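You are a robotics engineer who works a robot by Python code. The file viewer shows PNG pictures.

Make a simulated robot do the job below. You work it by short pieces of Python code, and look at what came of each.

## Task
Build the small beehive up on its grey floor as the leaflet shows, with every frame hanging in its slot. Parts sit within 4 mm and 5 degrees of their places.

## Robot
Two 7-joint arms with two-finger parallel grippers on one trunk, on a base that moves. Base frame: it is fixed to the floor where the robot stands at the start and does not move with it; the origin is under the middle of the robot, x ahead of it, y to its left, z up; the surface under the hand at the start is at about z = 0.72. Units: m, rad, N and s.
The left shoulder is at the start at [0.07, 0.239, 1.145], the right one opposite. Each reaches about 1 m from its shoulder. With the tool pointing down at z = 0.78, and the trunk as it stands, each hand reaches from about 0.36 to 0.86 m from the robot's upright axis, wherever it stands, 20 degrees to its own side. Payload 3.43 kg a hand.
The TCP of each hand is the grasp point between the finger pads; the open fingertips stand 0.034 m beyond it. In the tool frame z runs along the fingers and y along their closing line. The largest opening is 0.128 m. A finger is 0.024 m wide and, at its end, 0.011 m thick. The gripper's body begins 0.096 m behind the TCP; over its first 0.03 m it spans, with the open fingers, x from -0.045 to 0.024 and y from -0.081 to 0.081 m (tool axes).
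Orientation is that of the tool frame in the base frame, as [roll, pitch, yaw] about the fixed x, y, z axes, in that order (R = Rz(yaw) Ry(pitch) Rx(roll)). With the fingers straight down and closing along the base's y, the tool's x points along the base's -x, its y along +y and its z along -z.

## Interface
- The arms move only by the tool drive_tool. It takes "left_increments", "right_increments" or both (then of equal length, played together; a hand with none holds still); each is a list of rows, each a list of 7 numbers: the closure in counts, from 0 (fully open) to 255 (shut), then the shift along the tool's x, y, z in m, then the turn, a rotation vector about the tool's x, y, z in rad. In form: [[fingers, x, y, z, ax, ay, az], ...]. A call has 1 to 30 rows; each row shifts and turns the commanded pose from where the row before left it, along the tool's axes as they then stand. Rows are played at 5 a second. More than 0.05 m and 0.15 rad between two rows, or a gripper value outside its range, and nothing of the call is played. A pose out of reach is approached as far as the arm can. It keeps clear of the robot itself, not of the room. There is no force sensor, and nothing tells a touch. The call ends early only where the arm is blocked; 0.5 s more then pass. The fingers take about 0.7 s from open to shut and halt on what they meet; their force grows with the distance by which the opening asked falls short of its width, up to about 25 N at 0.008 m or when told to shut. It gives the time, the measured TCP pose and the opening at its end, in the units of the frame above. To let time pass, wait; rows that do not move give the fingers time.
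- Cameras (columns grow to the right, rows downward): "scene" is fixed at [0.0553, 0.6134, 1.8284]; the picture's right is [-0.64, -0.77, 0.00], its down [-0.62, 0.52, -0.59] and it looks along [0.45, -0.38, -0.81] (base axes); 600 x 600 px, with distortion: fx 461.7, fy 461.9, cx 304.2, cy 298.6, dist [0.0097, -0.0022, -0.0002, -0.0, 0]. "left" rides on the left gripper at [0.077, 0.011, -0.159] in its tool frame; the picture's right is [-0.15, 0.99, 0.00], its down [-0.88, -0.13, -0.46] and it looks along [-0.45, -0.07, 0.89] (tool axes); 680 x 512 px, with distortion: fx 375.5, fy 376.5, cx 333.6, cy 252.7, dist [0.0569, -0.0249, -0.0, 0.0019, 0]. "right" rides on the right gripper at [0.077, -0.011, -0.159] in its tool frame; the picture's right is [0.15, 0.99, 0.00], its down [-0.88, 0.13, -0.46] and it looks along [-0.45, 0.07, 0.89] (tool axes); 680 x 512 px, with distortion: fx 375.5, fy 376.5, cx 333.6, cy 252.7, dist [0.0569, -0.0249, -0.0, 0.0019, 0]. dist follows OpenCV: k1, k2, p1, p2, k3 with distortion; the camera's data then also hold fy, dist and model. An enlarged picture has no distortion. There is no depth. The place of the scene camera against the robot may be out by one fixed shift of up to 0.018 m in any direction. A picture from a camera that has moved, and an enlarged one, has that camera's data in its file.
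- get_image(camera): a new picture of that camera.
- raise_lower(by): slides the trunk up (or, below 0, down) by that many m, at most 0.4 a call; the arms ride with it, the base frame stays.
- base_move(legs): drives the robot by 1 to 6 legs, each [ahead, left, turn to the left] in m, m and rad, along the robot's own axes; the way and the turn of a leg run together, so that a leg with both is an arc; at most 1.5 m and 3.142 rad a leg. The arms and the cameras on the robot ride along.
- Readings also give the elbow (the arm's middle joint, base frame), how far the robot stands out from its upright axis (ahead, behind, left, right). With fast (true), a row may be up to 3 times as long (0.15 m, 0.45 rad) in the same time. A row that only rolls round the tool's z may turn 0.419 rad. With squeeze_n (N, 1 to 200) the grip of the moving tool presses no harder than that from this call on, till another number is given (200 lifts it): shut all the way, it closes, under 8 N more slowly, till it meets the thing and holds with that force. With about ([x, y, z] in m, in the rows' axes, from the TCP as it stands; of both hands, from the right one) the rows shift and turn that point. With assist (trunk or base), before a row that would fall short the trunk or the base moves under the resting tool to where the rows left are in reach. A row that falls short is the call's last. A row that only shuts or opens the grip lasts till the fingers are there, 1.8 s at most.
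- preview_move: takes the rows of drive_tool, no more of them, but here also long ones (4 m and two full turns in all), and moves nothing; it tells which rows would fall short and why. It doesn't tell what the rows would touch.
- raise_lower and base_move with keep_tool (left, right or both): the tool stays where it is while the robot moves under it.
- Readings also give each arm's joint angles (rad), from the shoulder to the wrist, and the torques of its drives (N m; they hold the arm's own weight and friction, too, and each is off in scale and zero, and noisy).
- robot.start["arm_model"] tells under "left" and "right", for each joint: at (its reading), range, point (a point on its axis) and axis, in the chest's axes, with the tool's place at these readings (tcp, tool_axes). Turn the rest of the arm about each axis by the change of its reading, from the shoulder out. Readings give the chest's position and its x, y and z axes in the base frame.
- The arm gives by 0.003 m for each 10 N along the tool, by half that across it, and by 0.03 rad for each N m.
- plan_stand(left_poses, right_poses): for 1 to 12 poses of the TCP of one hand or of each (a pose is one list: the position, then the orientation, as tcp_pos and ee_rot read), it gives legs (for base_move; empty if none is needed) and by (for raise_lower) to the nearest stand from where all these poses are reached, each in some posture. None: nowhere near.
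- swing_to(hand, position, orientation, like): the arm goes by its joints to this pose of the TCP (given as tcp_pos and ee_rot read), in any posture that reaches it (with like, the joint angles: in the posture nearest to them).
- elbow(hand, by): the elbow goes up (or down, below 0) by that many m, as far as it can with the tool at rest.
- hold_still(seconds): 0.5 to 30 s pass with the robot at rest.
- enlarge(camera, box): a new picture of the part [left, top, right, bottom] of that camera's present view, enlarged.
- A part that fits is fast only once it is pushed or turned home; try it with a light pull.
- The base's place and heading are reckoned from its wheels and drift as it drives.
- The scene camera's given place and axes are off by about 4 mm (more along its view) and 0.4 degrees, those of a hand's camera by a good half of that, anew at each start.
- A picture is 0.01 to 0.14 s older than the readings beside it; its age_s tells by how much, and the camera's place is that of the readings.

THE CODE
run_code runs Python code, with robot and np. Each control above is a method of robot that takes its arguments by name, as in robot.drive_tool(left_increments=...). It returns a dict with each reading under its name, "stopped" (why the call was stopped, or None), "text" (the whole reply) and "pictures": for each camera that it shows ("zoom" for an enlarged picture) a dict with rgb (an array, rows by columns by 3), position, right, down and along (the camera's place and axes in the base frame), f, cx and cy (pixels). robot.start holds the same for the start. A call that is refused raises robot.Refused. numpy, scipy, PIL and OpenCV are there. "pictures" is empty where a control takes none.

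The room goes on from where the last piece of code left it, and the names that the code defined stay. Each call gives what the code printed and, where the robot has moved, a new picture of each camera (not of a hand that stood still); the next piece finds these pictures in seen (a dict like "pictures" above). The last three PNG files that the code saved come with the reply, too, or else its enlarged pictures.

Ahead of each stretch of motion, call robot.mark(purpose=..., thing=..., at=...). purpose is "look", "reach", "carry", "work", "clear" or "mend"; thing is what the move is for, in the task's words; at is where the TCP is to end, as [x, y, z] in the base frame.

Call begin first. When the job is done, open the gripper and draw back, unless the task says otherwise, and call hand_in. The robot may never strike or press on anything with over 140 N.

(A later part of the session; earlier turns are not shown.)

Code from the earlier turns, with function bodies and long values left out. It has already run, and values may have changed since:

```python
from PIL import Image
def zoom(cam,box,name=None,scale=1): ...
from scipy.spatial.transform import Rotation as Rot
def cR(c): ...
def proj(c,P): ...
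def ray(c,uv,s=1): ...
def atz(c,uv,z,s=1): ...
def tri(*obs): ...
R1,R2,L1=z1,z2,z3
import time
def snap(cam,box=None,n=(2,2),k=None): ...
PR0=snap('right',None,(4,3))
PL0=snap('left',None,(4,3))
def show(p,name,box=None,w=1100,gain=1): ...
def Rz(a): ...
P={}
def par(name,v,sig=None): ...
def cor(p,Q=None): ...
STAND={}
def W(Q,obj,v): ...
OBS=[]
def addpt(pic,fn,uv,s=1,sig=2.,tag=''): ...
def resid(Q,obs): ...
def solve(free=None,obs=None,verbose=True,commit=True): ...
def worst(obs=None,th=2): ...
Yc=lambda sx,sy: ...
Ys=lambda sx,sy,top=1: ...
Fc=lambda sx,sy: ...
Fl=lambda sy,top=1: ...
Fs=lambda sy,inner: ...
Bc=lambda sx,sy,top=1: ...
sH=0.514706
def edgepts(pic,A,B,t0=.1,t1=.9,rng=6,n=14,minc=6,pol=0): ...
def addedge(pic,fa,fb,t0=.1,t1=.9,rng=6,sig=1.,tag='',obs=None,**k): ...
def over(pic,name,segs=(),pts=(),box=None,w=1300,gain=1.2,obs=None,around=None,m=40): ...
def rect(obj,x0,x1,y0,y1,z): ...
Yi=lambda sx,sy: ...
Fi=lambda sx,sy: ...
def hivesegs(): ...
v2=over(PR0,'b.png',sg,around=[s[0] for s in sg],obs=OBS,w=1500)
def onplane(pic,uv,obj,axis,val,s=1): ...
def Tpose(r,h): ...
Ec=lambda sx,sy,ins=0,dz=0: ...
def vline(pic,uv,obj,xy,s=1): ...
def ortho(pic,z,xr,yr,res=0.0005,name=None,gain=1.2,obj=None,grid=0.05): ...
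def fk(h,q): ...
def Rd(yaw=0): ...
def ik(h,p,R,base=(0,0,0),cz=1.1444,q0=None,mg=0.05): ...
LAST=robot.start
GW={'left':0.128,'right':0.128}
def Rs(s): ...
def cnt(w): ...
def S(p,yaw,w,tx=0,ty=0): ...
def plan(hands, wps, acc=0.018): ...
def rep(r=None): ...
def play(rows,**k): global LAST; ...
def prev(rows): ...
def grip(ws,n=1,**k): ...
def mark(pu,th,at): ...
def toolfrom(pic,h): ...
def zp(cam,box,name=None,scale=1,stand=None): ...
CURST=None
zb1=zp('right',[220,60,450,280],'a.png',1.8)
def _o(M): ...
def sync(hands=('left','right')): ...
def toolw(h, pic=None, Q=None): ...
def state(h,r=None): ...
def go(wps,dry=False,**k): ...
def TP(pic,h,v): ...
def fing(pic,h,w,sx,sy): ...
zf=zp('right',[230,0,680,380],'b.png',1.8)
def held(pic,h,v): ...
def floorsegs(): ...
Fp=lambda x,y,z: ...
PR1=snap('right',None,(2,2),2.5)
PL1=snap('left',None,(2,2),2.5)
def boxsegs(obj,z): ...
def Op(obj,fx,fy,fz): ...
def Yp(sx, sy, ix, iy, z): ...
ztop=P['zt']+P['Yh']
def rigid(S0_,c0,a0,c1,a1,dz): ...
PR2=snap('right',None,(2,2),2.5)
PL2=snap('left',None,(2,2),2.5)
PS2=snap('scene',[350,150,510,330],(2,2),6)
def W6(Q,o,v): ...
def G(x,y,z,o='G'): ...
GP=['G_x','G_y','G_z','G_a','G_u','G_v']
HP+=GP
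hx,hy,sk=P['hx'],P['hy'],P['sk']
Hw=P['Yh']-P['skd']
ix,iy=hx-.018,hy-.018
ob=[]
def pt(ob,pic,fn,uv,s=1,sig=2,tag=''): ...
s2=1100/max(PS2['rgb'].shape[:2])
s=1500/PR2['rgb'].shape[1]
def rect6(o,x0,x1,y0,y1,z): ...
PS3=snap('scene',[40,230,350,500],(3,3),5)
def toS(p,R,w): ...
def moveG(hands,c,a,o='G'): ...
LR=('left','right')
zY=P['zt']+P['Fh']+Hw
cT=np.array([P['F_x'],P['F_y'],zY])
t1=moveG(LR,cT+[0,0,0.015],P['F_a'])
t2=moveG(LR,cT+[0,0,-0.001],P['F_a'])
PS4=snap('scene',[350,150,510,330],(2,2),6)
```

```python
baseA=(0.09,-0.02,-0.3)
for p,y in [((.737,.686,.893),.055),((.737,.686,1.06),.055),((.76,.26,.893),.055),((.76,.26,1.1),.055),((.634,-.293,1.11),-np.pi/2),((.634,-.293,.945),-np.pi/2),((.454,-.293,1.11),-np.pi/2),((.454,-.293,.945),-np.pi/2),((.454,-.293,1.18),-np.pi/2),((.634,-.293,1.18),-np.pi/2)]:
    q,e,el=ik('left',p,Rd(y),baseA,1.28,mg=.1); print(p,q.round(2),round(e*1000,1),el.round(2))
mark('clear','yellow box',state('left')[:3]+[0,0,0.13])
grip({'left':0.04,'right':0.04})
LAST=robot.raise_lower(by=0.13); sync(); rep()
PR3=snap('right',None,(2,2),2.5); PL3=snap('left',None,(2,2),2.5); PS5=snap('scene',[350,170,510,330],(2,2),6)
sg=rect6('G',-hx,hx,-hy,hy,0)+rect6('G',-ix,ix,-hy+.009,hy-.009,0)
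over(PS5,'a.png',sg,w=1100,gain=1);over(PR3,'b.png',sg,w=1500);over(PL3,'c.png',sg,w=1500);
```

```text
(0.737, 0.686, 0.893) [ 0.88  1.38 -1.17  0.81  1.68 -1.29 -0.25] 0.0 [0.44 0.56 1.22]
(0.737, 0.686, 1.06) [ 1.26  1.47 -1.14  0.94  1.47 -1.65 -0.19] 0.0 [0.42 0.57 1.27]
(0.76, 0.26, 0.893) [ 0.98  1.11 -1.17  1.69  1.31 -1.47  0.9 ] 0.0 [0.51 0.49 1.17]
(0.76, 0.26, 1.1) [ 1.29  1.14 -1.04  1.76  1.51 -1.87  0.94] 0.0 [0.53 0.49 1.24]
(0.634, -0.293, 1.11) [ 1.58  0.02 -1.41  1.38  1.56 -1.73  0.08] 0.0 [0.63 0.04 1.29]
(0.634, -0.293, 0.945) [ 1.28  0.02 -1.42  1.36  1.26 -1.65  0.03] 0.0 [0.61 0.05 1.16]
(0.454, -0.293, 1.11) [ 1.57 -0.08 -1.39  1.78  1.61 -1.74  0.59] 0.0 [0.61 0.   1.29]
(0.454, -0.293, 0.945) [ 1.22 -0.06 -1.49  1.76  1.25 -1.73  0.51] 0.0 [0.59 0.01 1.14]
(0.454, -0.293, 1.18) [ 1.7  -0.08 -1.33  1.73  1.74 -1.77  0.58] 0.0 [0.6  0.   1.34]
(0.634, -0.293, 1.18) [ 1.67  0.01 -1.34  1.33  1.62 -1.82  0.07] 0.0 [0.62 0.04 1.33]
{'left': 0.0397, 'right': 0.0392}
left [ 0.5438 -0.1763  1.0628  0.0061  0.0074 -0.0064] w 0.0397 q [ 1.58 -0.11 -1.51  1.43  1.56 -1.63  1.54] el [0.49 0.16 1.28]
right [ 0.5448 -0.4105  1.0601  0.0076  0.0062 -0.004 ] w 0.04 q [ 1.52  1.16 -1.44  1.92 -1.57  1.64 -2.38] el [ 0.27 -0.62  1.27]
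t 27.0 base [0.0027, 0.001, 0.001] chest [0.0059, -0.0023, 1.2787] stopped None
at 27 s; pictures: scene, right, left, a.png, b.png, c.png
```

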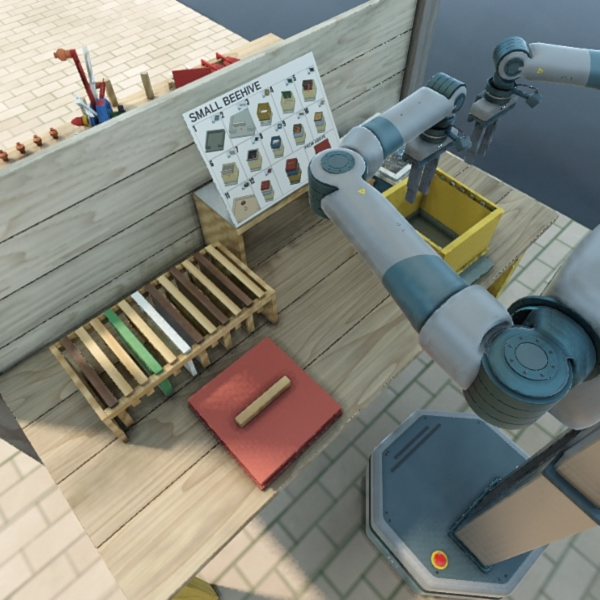

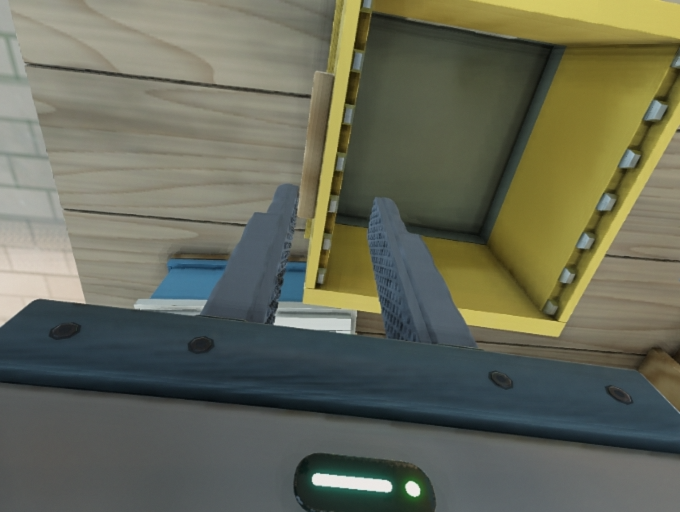

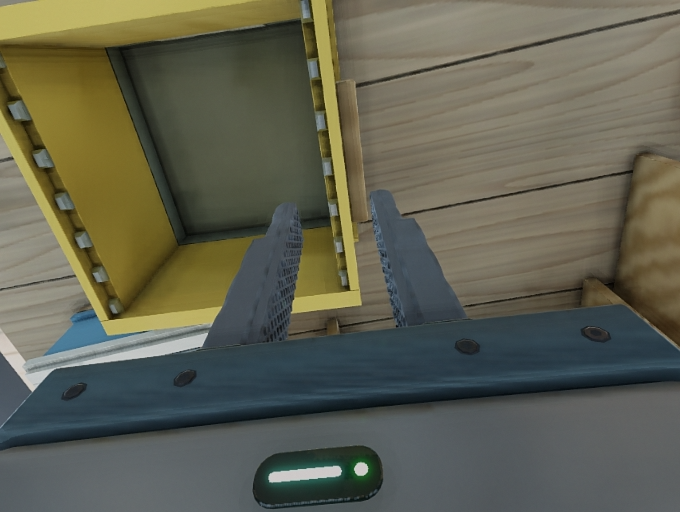

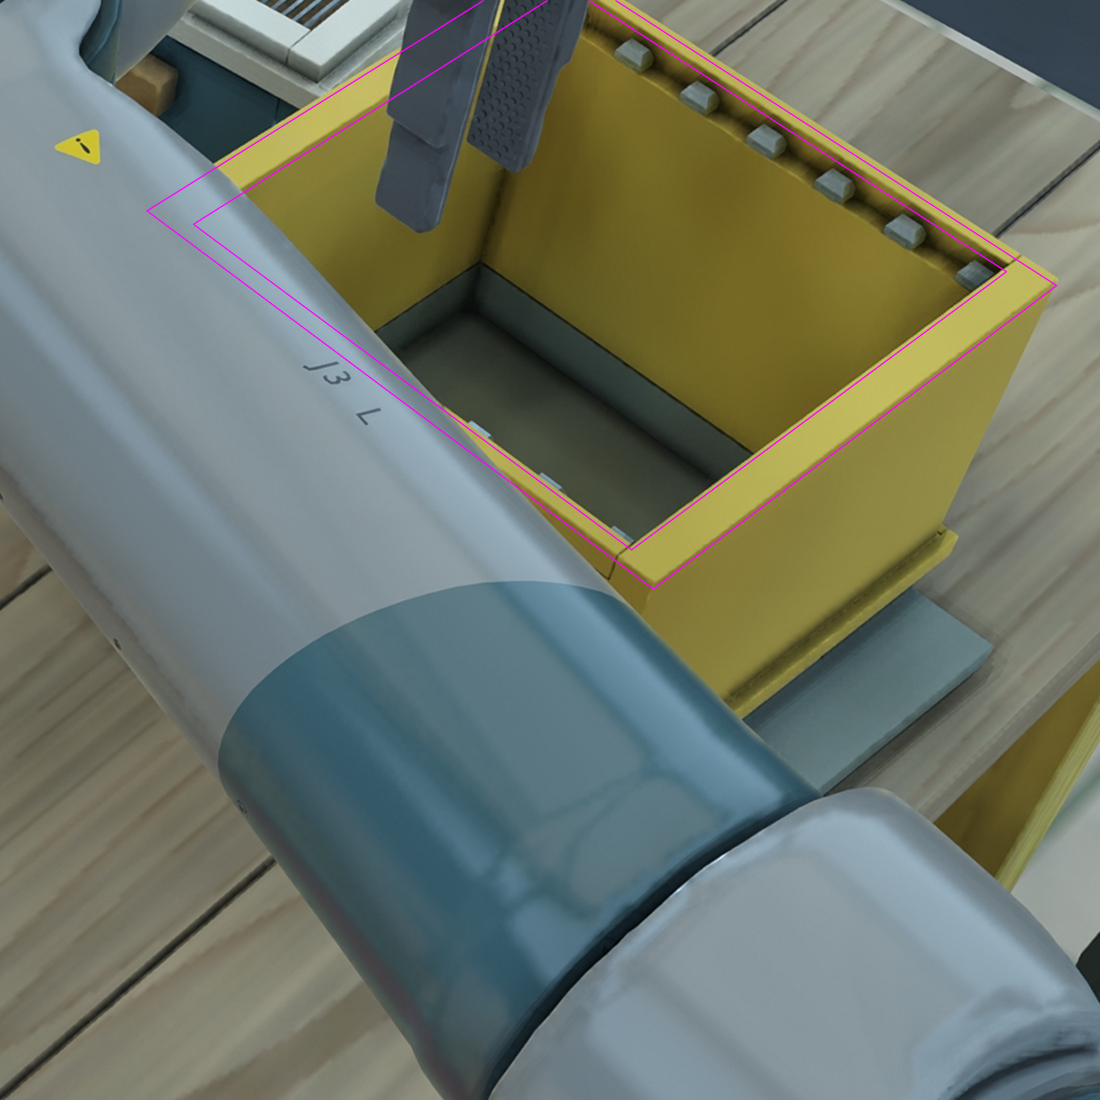

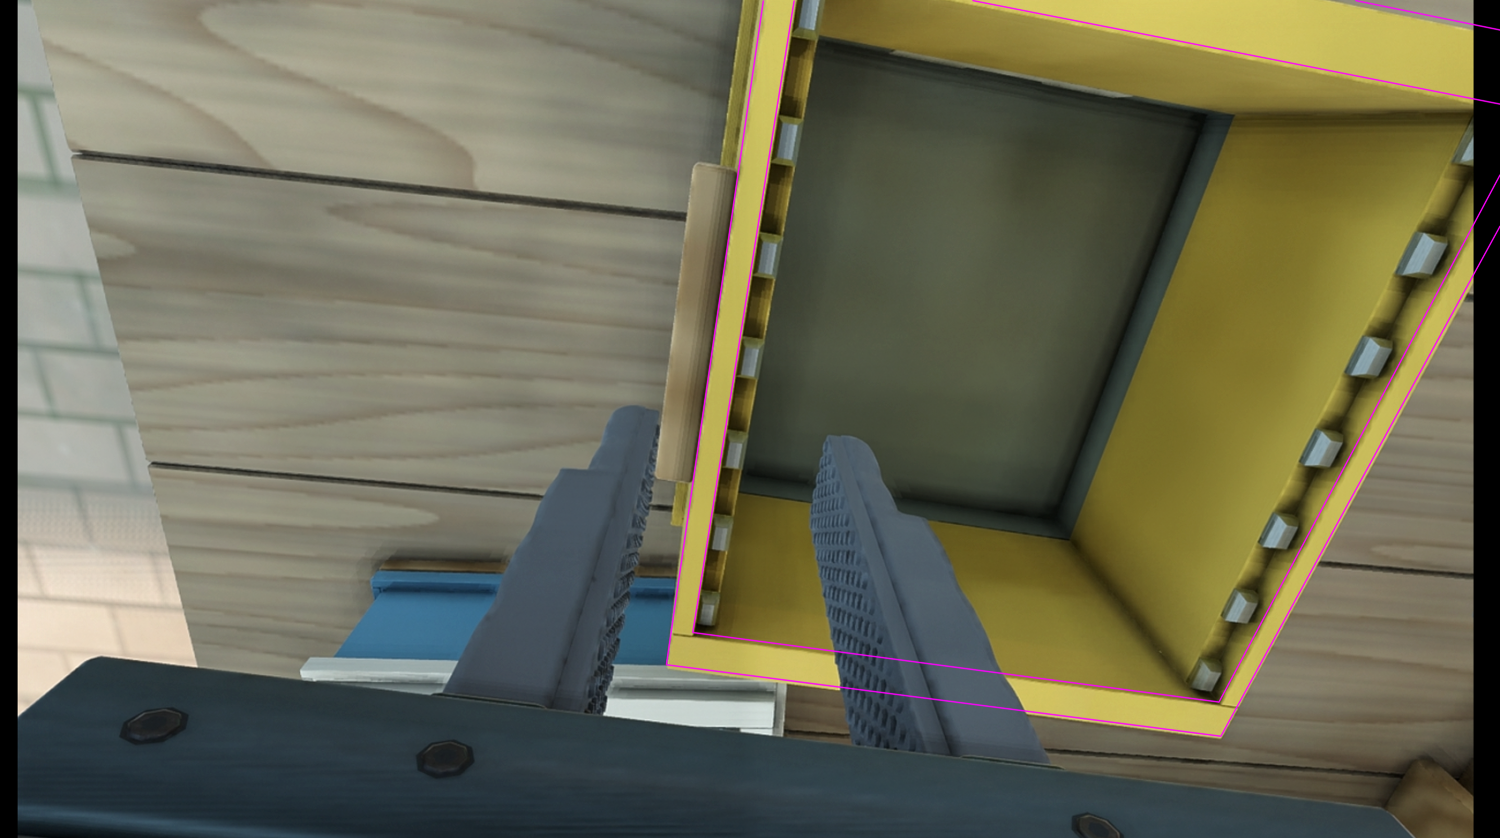

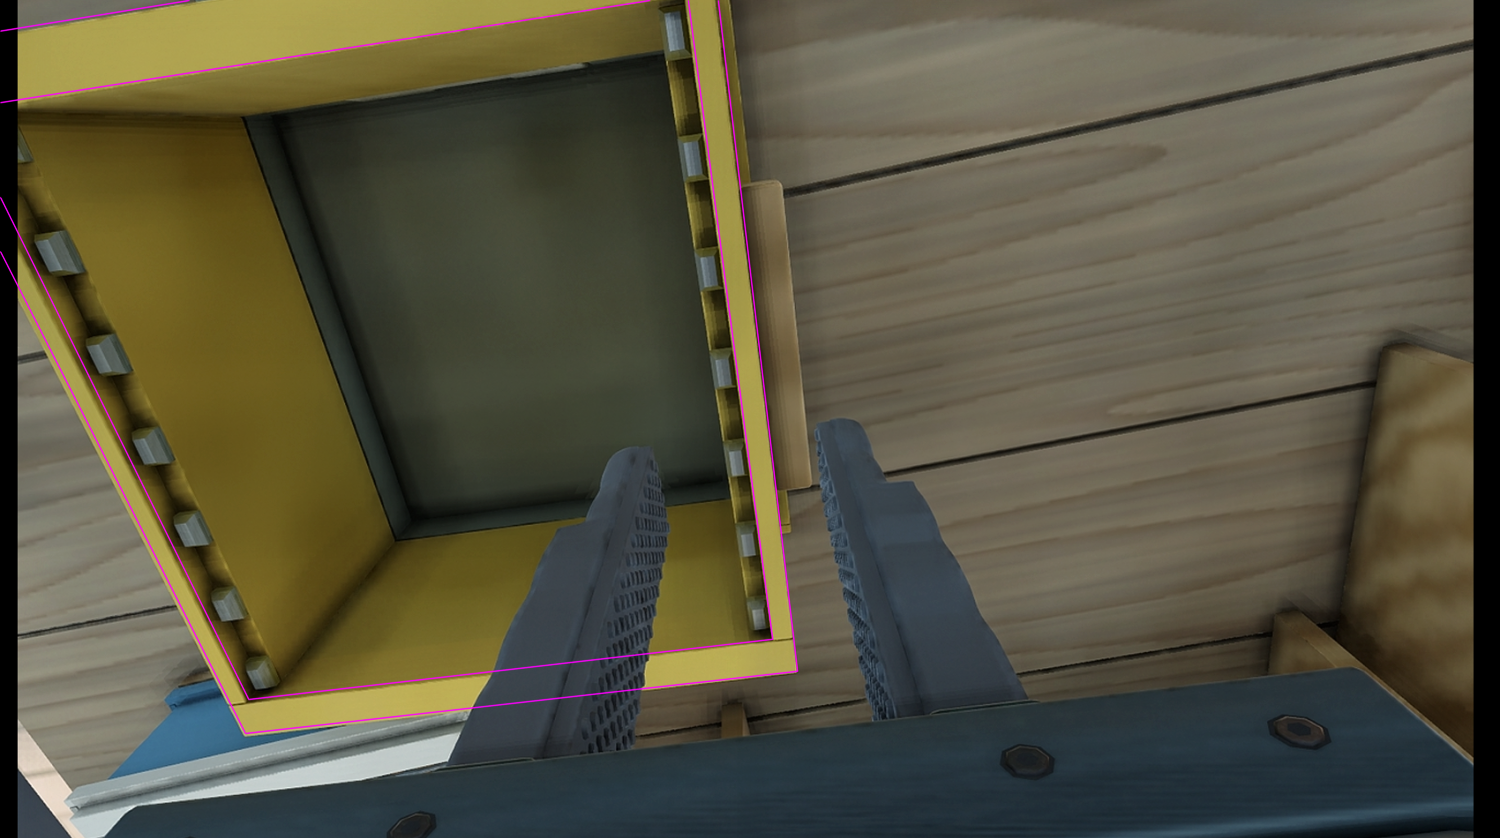

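```python
_cor0=cor
def cor(p,Q=None):
    Q=Q or P; o=_cor0(p,Q); k=p.get('pid')
    if k:
        R=cR(o); r=np.array([Q[k+'_r'+a] for a in 'xyz']); t=np.array([Q[k+'_t'+a] for a in 'xyz'])
        R=R@Rot.from_rotvec(r).as_matrix().T; o.update(position=o['position']+t,right=R[0],down=R[1],along=R[2])
    return o
PID=[]
def pid(name,*pics,st=0.0006,sr=0.0012):
    ks=[]
    for a in 'xyz': par(name+'_t'+a,0,st); par(name+'_r'+a,0,sr); ks+=[name+'_t'+a,name+'_r'+a]
    for p in pics: p['pid']=name
    PID.extend(ks); return ks
pid('r0',PR0,R1,R2,v2); 
for o in OBS:
    if o[0]['cam']!='scene' and 'pid' not in o[0]:
        for nm,ref in(('r0',PR0),('l0',PL0),('r1',zb1),('r2',zf),('r3',PR1),('l3',PL1)):
            if np.allclose(o[0]['position'],ref['position'],atol=2e-4):
                if nm+'_tx' not in P: pid(nm)
                o[0]['pid']=nm
# finger points are fixed to the hand: free of picture noise
for i,o in enumerate(OBS):
    if o[5]=='finger': q=dict(o[0]); q.pop('pid',None); OBS[i]=(q,)+o[1:]
pid('r4',PR3);pid('l4',PL3)
for k,v in dict(Z_x=P['F_x'],Z_y=P['F_y'],Z_a=P['F_a'],Z_z=zY).items(): par(k,v)
def Bx(o,sx,sy,ix=0,iy=0,dz=0):
    g=lambda Q,v:Q[v] if isinstance(v,str) else (v(Q) if callable(v) else v)
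    return lambda Q:W(Q,o,[sx*(Q['hx']-g(Q,ix)),sy*(Q['hy']-g(Q,iy)),Q[o+'_z']-g(Q,dz)])
hw_=lambda Q:Q['Yh']-Q['skd']
def rimedges(pic,o,L,rng=6,obs=None):
    # side: F front,B back,L left,R right ; kind o outer, i inner ; t along (-) to (+)
    for side,kind,t0,t1 in L:
        a=(0,0,0) if kind=='o' else (('wt','wr',0) if kind=='i' else (('wt','wt',0) if kind=='j' else ('wt','wt',hw_)))
        c={'F':((-1,-1),(-1,1)),'B':((1,-1),(1,1)),'L':((-1,1),(1,1)),'R':((-1,-1),(1,-1))}[side]
        addedge(pic,Bx(o,*c[0],*a),Bx(o,*c[1],*a),t0,t1,rng,1,o+side+kind,obs)
rimedges(PS5,'Z',[('F','o',.1,.9),('F','i',.1,.9),('R','o',.1,.75),('R','i',.1,.75),('B','o',.6,.78),('B','i',.6,.8),('R','b',.2,.9)],8)
rimedges(PR3,'Z',[('R','o',.1,.9),('R','i',.1,.9),('B','o',.03,.28),('B','o',.68,.97),('B','i',.03,.28),('B','i',.68,.97),('L','o',.3,.95),('L','i',.3,.95),('F','i',.35,.9),('L','b',.1,.9),('F','b',.1,.9)],5)
rimedges(PL3,'Z',[('L','o',.1,.9),('L','i',.1,.9),('B','o',.03,.32),('B','o',.74,.97),('B','i',.03,.32),('B','i',.76,.97),('R','o',.3,.95),('R','i',.3,.95),('F','i',.1,.75),('R','b',.1,.9),('F','b',.1,.9)],5)
_solve=solve
def solveq(free,obs=None):
    r=_solve(free,obs,verbose=False); ob=OBS if obs is None else obs
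    print('rms',np.sqrt(np.mean(np.concatenate(resid(P,ob))**2)).round(2),'; '.join(f'{k}={v:.4f}' for k,v in r.items() if k not in PID))
t=time.time(); solveq([k for k in P if k not in HP]); worst(); print(time.time()-t, {k:round(P[k]*1000,1) for k in PID})
ortho(PS3,0.869,(.58,.92),(.18,.78),0.0004,'b.png',1);
show(PS3,'a.png',w=1400)
```

```text
no edge right ZFi
rms 1.08 scene_tx=0.0008; scene_rx=0.0106; scene_ty=0.0059; scene_ry=-0.0049; scene_tz=-0.0059; scene_rz=-0.0035; left_tx=-0.0014; left_rx=-0.0022; left_ty=0.0012; left_ry=-0.0018; left_tz=-0.0029; left_rz=0.0036; right_tx=-0.0009; right_rx=0.0050; right_ty=0.0020; right_ry=-0.0032; right_tz=0.0025; right_rz=0.0027; zt=0.7166; Y_x=0.4810; Y_y=0.0343; Y_a=0.0649; hx=0.1341; hy=0.1262; Yh=0.1666; F_x=0.5432; F_y=-0.2919; F_a=-0.0026; fx=0.1344; fy=0.1262; Fh=0.0490; Fb=0.0214; Fl=0.0450; wt=0.0178; gap=0.0608; B_x=0.7492; B_y=-0.0531; B_a=0.1214; bl=0.0587; bw=0.0090; bh=0.0256; sk=0.0068; skh=0.0122; wr=0.0090; skd=0.0073; E_x=0.8924; E_y=-0.4675; E_a=0.1227; Ez=0.8530; fgx=0.0003; fgw=0.0114; fgz=0.0342; fgy=0.0003; Z_x=0.5444; Z_y=-0.2930; Z_a=-0.0019; Z_z=0.9258
scene s1 [0.2 2.1]
scene s7 [ 2.4 -2.3]
scene ZRo [-11.  -11.6]
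scene ZRi [2.4 1.4]
left ZFb [-0.7  3.6]
15.892124891281128 {'r0_tx': np.float64(-0.1), 'r0_rx': np.float64(0.3), 'r0_ty': np.float64(0.0), 'r0_ry': np.float64(0.3), 'r0_tz': np.float64(-0.6), 'r0_rz': np.float64(-1.1), 'l0_tx': np.float64(0.4), 'l0_rx': np.float64(-0.6), 'l0_ty': np.float64(-0.5), 'l0_ry': np.float64(-0.4), 'l0_tz': np.float64(0.3), 'l0_rz': np.float64(1.1), 'r1_tx': np.float64(-0.6), 'r1_rx': np.float64(0.3), 'r1_ty': np.float64(0.3), 'r1_ry': np.float64(0.6), 'r1_tz': np.float64(-0.1), 'r1_rz': np.float64(0.3), 'r2_tx': np.float64(0.2), 'r2_rx': np.float64(0.2), 'r2_ty': np.float64(-0.1), 'r2_ry': np.float64(0.3), 'r2_tz': np.float64(-0.7), 'r2_rz': np.float64(-0.4), 'r3_tx': np.float64(-0.0), 'r3_rx': np.float64(0.4), 'r3_ty': np.float64(0.2), 'r3_ry': np.float64(-0.8), 'r3_tz': np.float64(0.7), 'r3_rz': np.float64(1.1), 'l3_tx': np.float64(-0.2), 'l3_rx': np.float64(0.2), 'l3_ty': np.float64(0.1), 'l3_ry': np.float64(0.1), 'l3_tz': np.float64(0.0), 'l3_rz': np.float64(-0.5), 'r4_tx': np.float64(-0.2), 'r4_rx': np.float64(0.1), 'r4_ty': np.float64(-0.5), 'r4_ry': np.float64(0.0), 'r4_tz': np.float64(0.1), 'r4_rz': np.float64(0.5), 'l4_tx': np.float64(0.4), 'l4_rx': np.float64(0.6), 'l4_ty': np.float64(0.4), 'l4_ry': np.float64(-0.0), 'l4_tz': np.float64(0.1), 'l4_rz': np.float64(-0.2)}
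at 27 s; pictures: b.png, a.png
```

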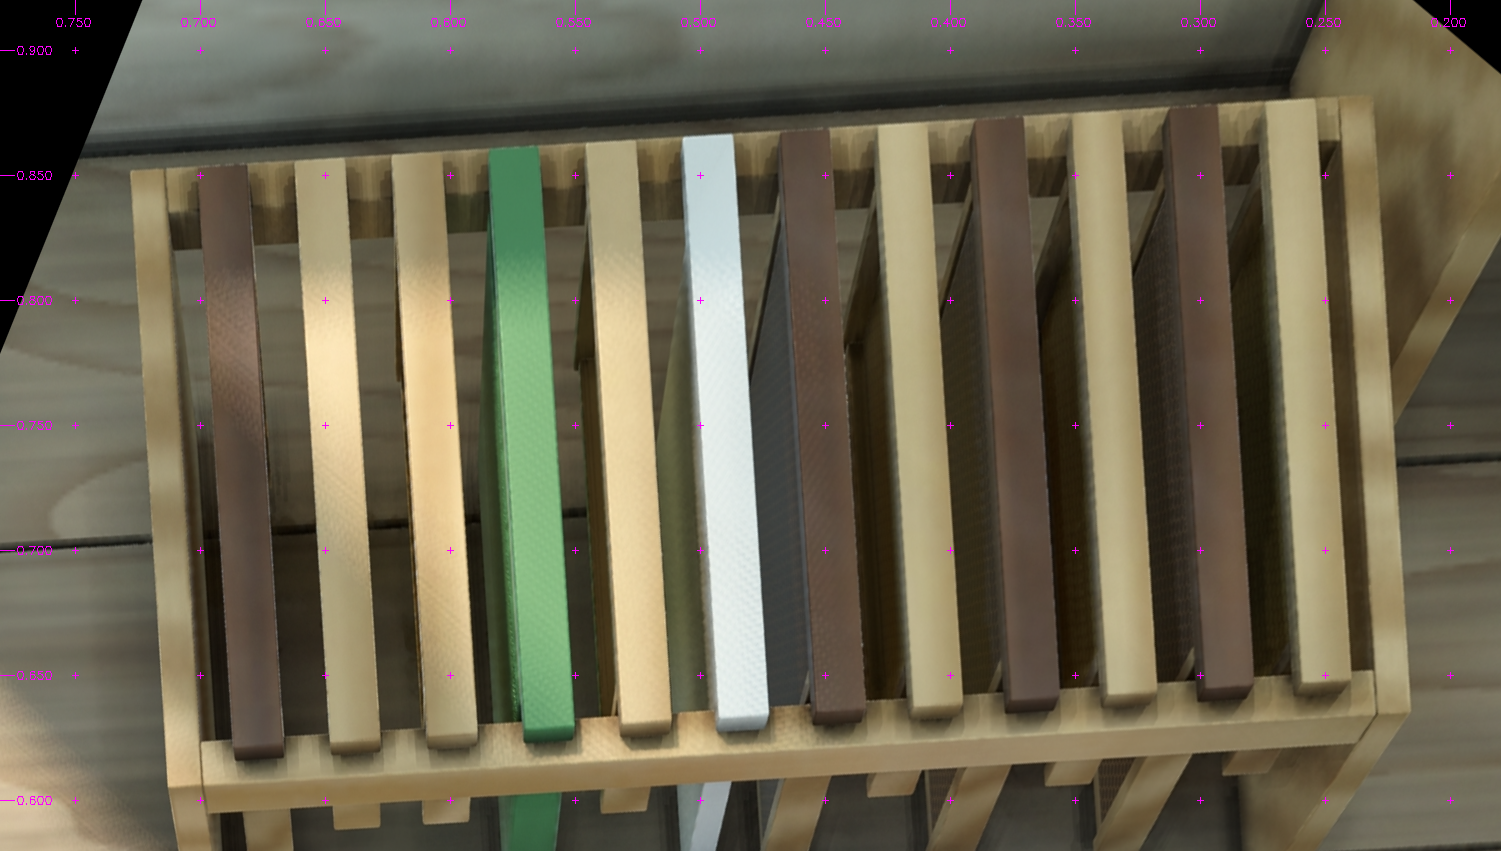

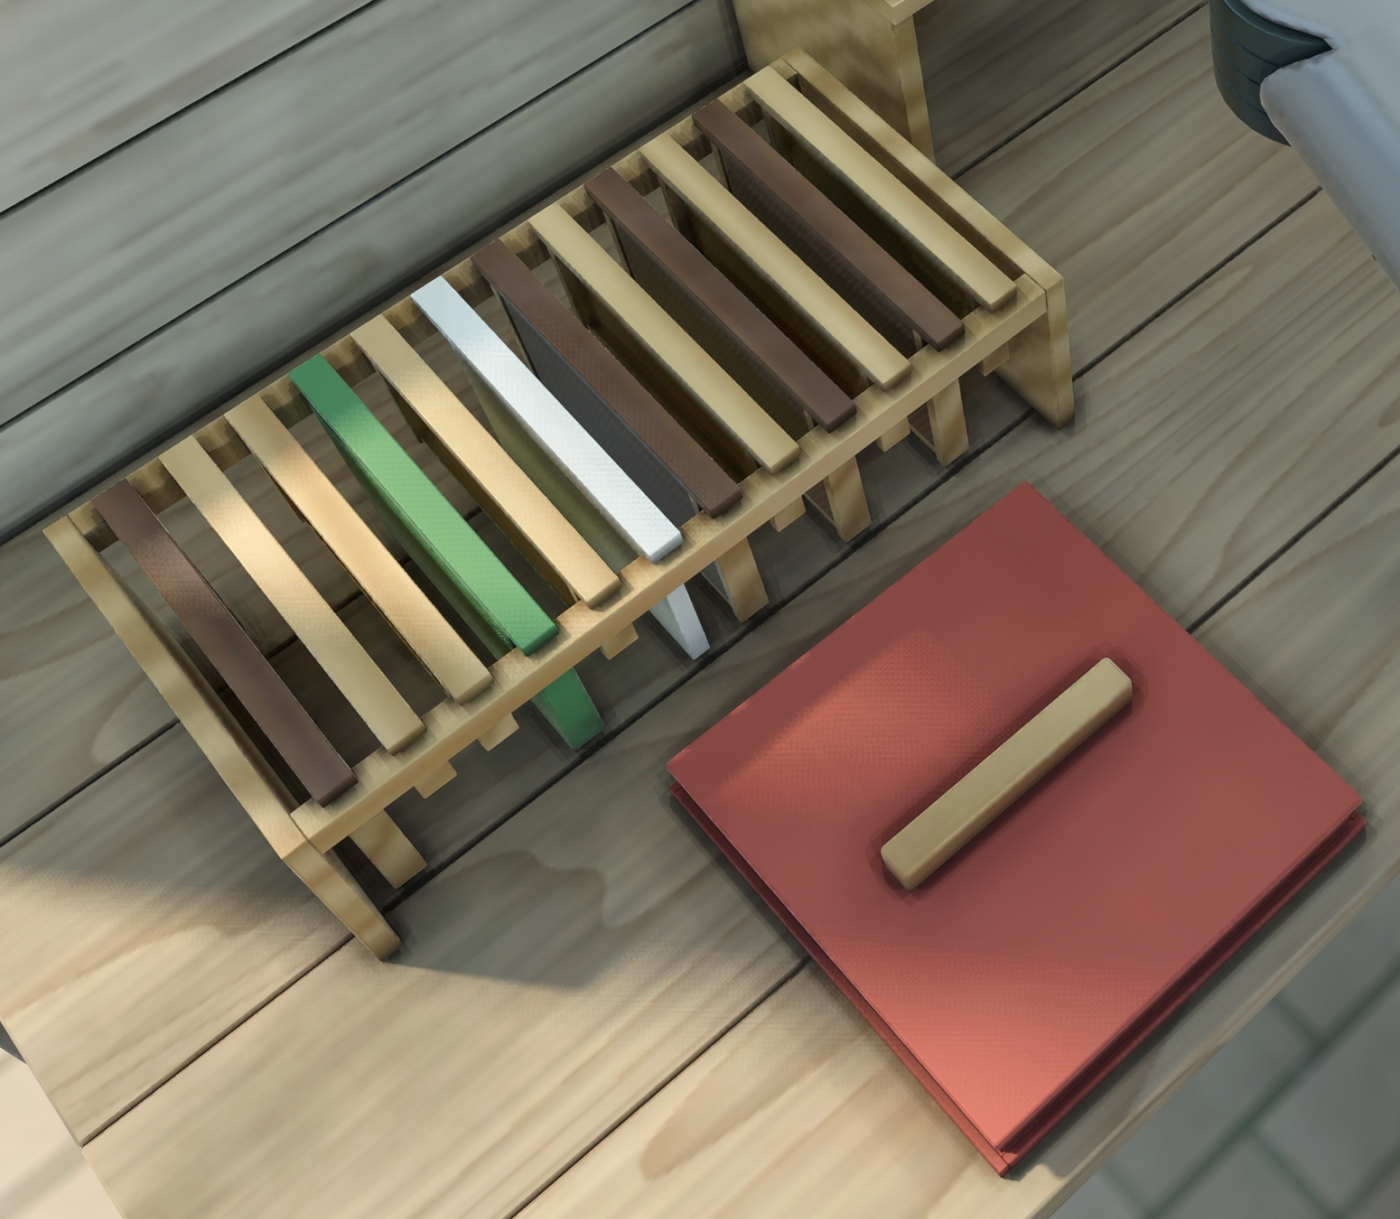

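```python
OBS[:]=[o for o in OBS if o[5] not in('ZRo','s7','ZFb')]
for k in('K_x','K_y','K_a'): HP.remove(k)
for k,v in dict(K_x=.7508,K_y=.4705,K_a=.058,K_z=.869,kp=.0388,kl=.1165,kw=.0097).items(): par(k,v)
def Kp(i,sx,sy,dz=0): return lambda Q:W(Q,'K',[sx*Q['kl']+Q.get(f'k{i}x',0),(i-5.5)*Q['kp']+sy*Q['kw']+Q.get(f'k{i}y',0),Q['K_z']-dz])
KO=[]
for i in range(12):
    addedge(PS3,Kp(i,1,-1),Kp(i,1,1),.2,.8,6,1,f'K{i}far',KO,n=7)
    if i<=9: addedge(PS3,Kp(i,-1,-1),Kp(i,1,-1),.12,.85,5,1,f'K{i}r',KO)
    else: addedge(PS3,Kp(i,-1,1),Kp(i,1,1),.12,.85,5,1,f'K{i}l',KO)
    if i in(8,9,10): addedge(PS3,Kp(i,-1,1 if i<10 else -1),Kp(i,1,1 if i<10 else -1),.12,.85,4,1.5,f'K{i}l2',KO)
for i,sy,t1 in[(0,-1,.6),(0,1,.6),(1,-1,.6),(1,1,.6),(2,1,.6),(3,1,.08),(4,1,.1),(5,1,.25),(6,1,.45),(7,1,.6)]:
    addedge(PL0,Kp(i,-1,sy),Kp(i,1,sy),.02,t1,12,1,f'K{i}L{sy}',KO)
for uv,i,sy in[((583,374),0,-1),((629,366),0,1),((677,354),1,-1),((723,346),1,1),((823,329),2,1),((919,310),3,1),((1024,290),4,1),((1127,267),5,1),((1234,244),6,1),((1343,222),7,1)]: pt(KO,PL0,Kp(i,-1,sy),uv,sH,2,f'K{i}c')
solveq(['K_x','K_y','K_a','K_z','kp','kl','kw'],KO); worst(KO)
def racksegs(I=range(12),dz=0): return [(Kp(i,*a,dz)(P),Kp(i,*b,dz)(P)) for i in I for a,b in(((-1,-1),(1,-1)),((1,-1),(1,1)),((1,1),(-1,1)),((-1,1),(-1,-1)))]
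sg=racksegs(); va=over(PS3,'a.png',sg,obs=KO,around=[s[0] for s in sg]+[W(P,'K',[-.13,.25,.71])],w=1600,gain=1); over(PL0,'b.png',sg,obs=KO,box=[950,300,2720,1400],w=1500)
s3=1400/max(PS3['rgb'].shape[:2])
for n,uv,i,sy in[('green',(575,749),8,1),('green',(605,732),8,-1),('white',(693,659),6,.5),('brown5',(741,621),5,1),('brown11',(395,889),11,1),('light10',(423,798),10,1),('light9',(489,751),9,1)]:
    print(n,onplane(PS3,uv,'K',0,-0.102,s3)-[0,(i-5.5)*P['kp'],P['K_z']])
```

```text
no edge left K4L1
no edge left K6L1
no edge left K7L1
rms 2.1 K_x=0.7471; K_y=0.4712; K_a=0.0612; K_z=0.8730; kp=0.0387; kl=0.1170; kw=0.0102
left K1L1 [-2.1 -0.9]
left K2L1 [-2.6 -2. ]
left K5L1 [ 9.4 15.2]
green [-0.102   0.01   -0.1441]
green [-0.102  -0.0086 -0.1499]
white [-0.102   0.0064 -0.1449]
brown5 [-0.102   0.0105 -0.1438]
brown11 [-0.102   0.0102 -0.1455]
light10 [-0.102   0.0104 -0.084 ]
light9 [-0.102   0.0095 -0.0864]
at 27 s; pictures: a.png, b.png
```

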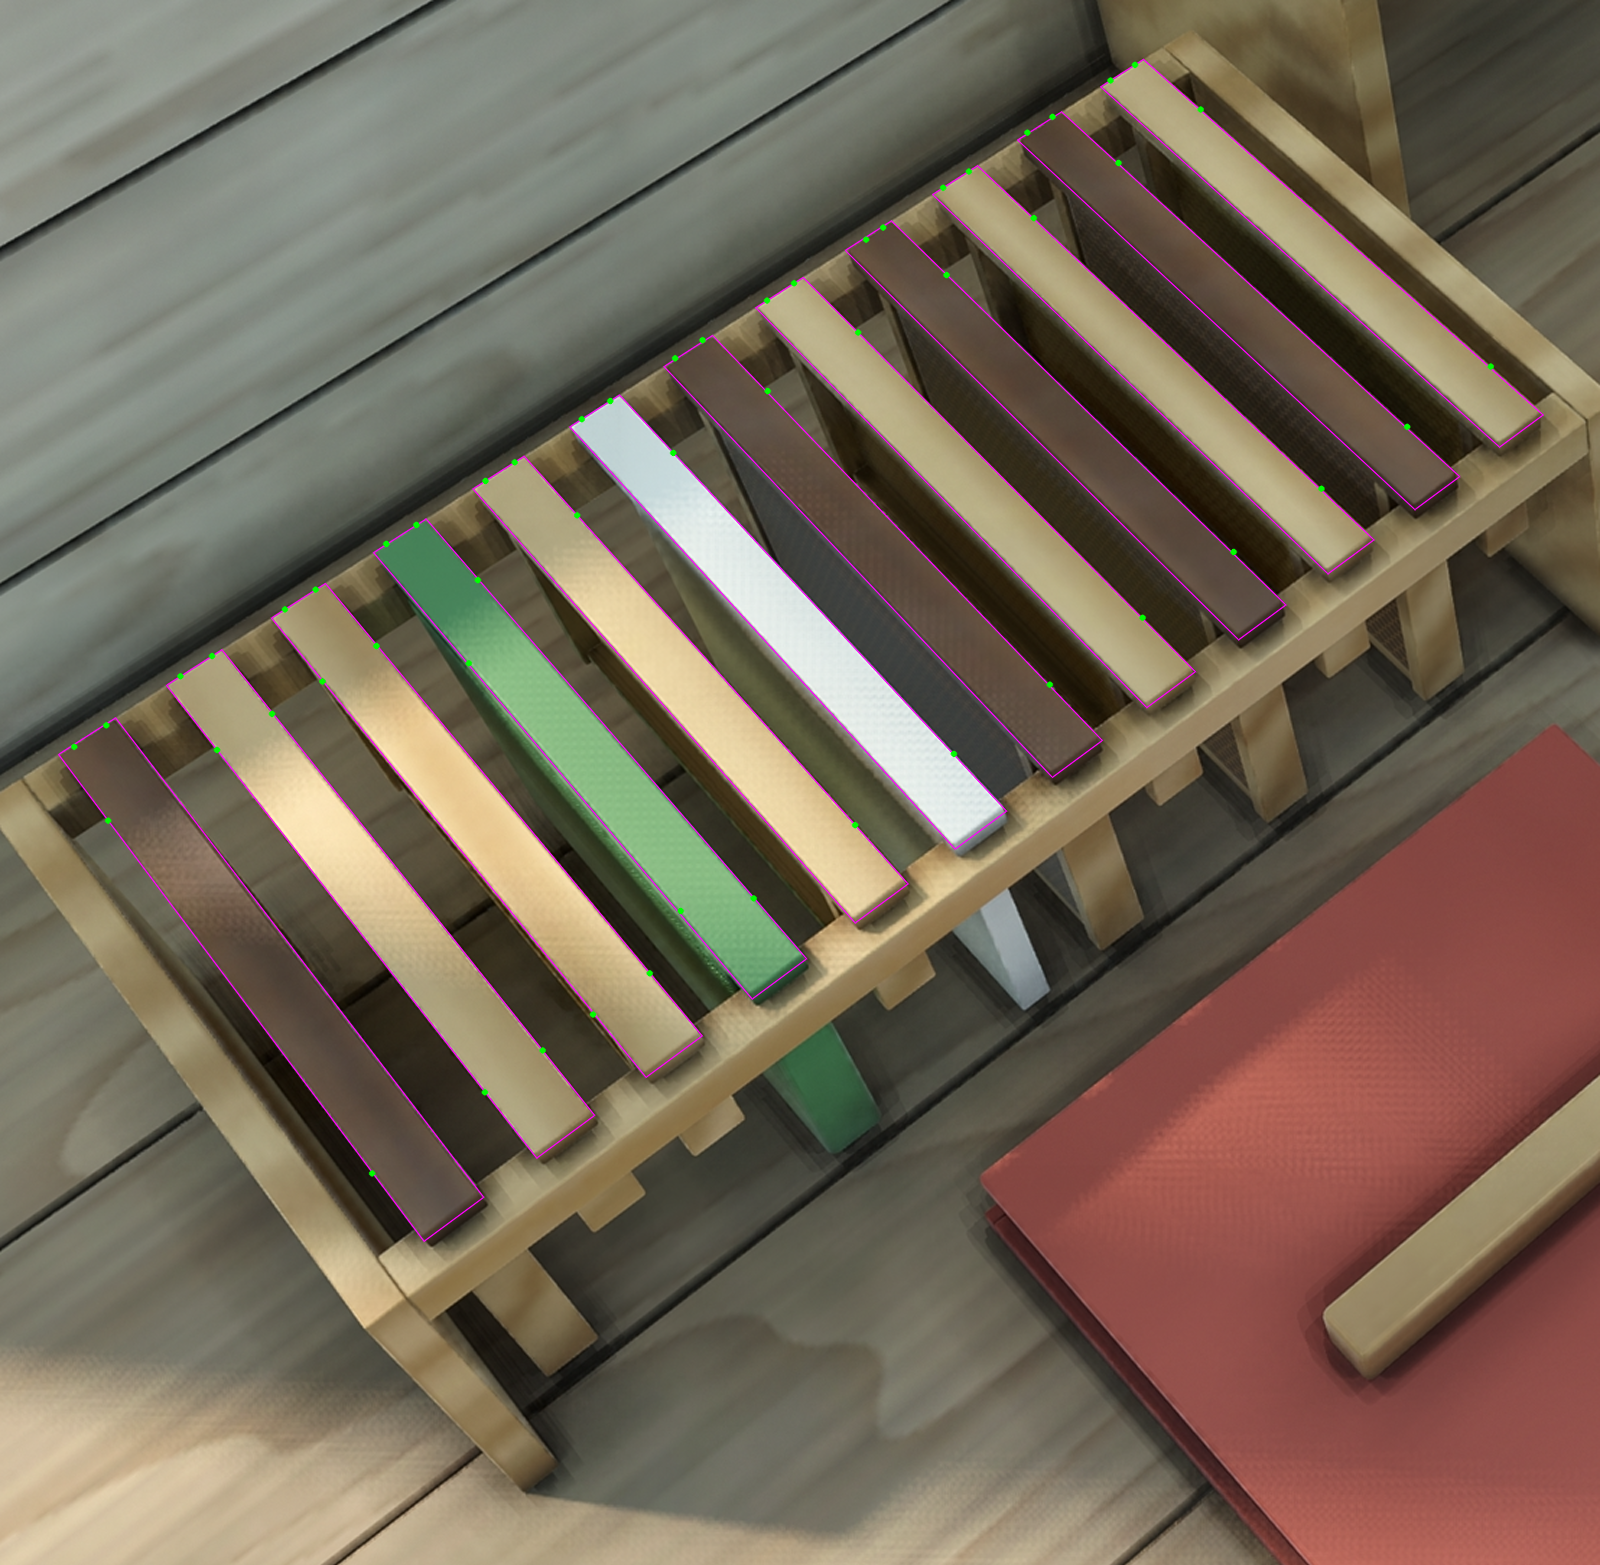

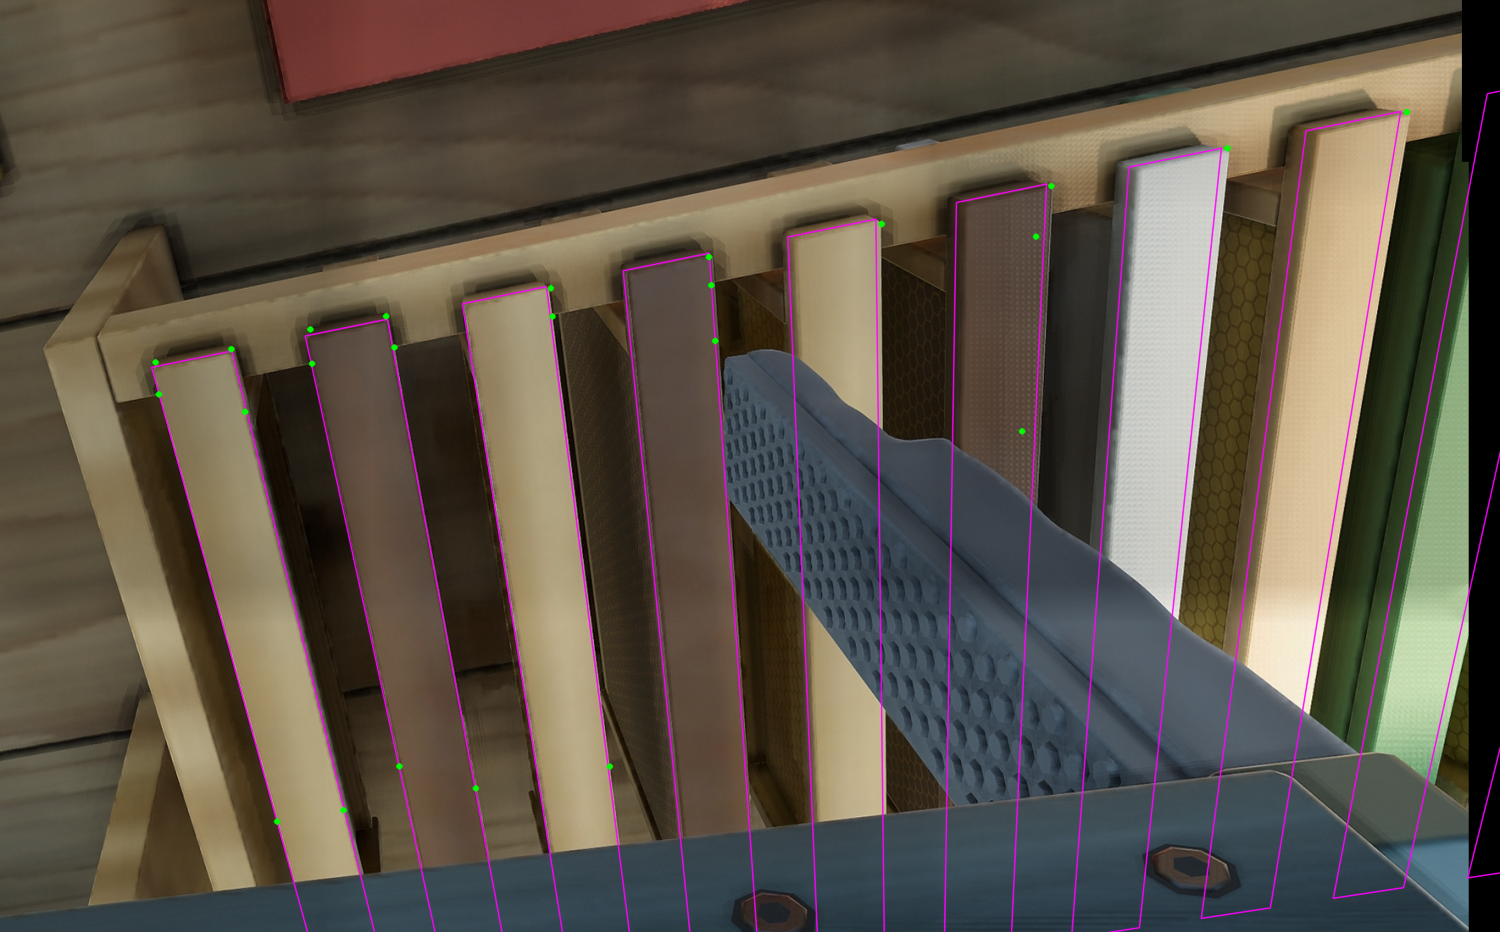

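```python
OBS+= [o for o in KO if o[5] not in('K5L1',)]
solveq([k for k in P if k not in HP]); worst()
def leg_to(tx,ty,ta):
    x,y,a=LAST['robot x, y, heading']; d=Rz(-a)@np.array([tx-x,ty-y,0]); th=ta-a
    v=Rz(-th/2)@d*((th/2)/np.sin(th/2) if abs(th)>1e-6 else 1); return [float(v[0]),float(v[1]),float(th)]
def newstand(name):
    global CURST
    CURST=name; x,y,a=LAST['robot x, y, heading']; STAND[name]=np.array([x,y,0.])
    par(name+'_x',0,0.008);par(name+'_y',0,0.008);par(name+'_a',0,0.015)
_snap=snap
def snap(cam,*a,**k):
    p=_snap(cam,*a,**k)
    if CURST and cam!='scene': p['stand']=CURST
    return p
pg=Kp(8,0,0)(P)
mark('reach','green frame',pg+[0,0,0.024])
LAST=robot.base_move(legs=[leg_to(*baseA)]); newstand('sA'); sync(); rep()
PR5=snap('right',None,(2,2),2.5); PL5=snap('left',None,(2,2),2.5)
def zsegs(o='Z'): return rect(o,-P['hx'],P['hx'],-P['hy'],P['hy'],P[o+'_z'])+rect(o,-P['hx']+.018,P['hx']-.018,-P['hy']+.009,P['hy']-.009,P[o+'_z'])
over(PR5,'b.png',zsegs(),w=1500);over(PL5,'c.png',zsegs(),w=1500);
```

```text
rms 0.59 scene_tx=0.0011; scene_rx=0.0101; scene_ty=0.0065; scene_ry=-0.0048; scene_tz=-0.0049; scene_rz=-0.0035; left_tx=-0.0015; left_rx=-0.0013; left_ty=0.0009; left_ry=-0.0024; left_tz=-0.0030; left_rz=0.0038; right_tx=-0.0008; right_rx=0.0053; right_ty=0.0019; right_ry=-0.0031; right_tz=0.0024; right_rz=0.0030; zt=0.7168; Y_x=0.4810; Y_y=0.0343; Y_a=0.0651; hx=0.1340; hy=0.1261; Yh=0.1665; F_x=0.5432; F_y=-0.2916; F_a=-0.0024; fx=0.1342; fy=0.1261; Fh=0.0492; Fb=0.0213; Fl=0.0449; wt=0.0178; gap=0.0605; B_x=0.7492; B_y=-0.0529; B_a=0.1214; bl=0.0587; bw=0.0090; bh=0.0256; sk=0.0068; skh=0.0121; wr=0.0090; skd=0.0070; E_x=0.8920; E_y=-0.4667; E_a=0.1226; Ez=0.8535; K_x=0.7459; K_y=0.4710; K_a=0.0616; fgx=0.0004; fgw=0.0114; fgz=0.0342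; fgy=0.0003; Z_x=0.5442; Z_y=-0.2931; Z_a=-0.0010; Z_z=0.9262; K_z=0.8749; kp=0.0387; kl=0.1163; kw=0.0100
scene s1 [0.4 2. ]
left K3L1 [2.3 2.2]
left K1c [-1.3  2.1]
left [ 0.5554 -0.3441  1.0641 -0.2828  0.0076 -0.0075] w 0.0397 q [ 1.58 -0.11 -1.51  1.43  1.56 -1.63  1.54] el [ 0.6  -0.01  1.28]
right [ 0.4884 -0.5706  1.0619 -0.2827  0.0058 -0.0058] w 0.04 q [ 1.52  1.16 -1.44  1.92 -1.57  1.64 -2.38] el [ 0.17 -0.69  1.27]
t 28.8 base [0.0854, -0.0194, -0.291] chest [0.0895, -0.0259, 1.2806] stopped None
at 29 s; pictures: scene, right, left, b.png, c.png
```

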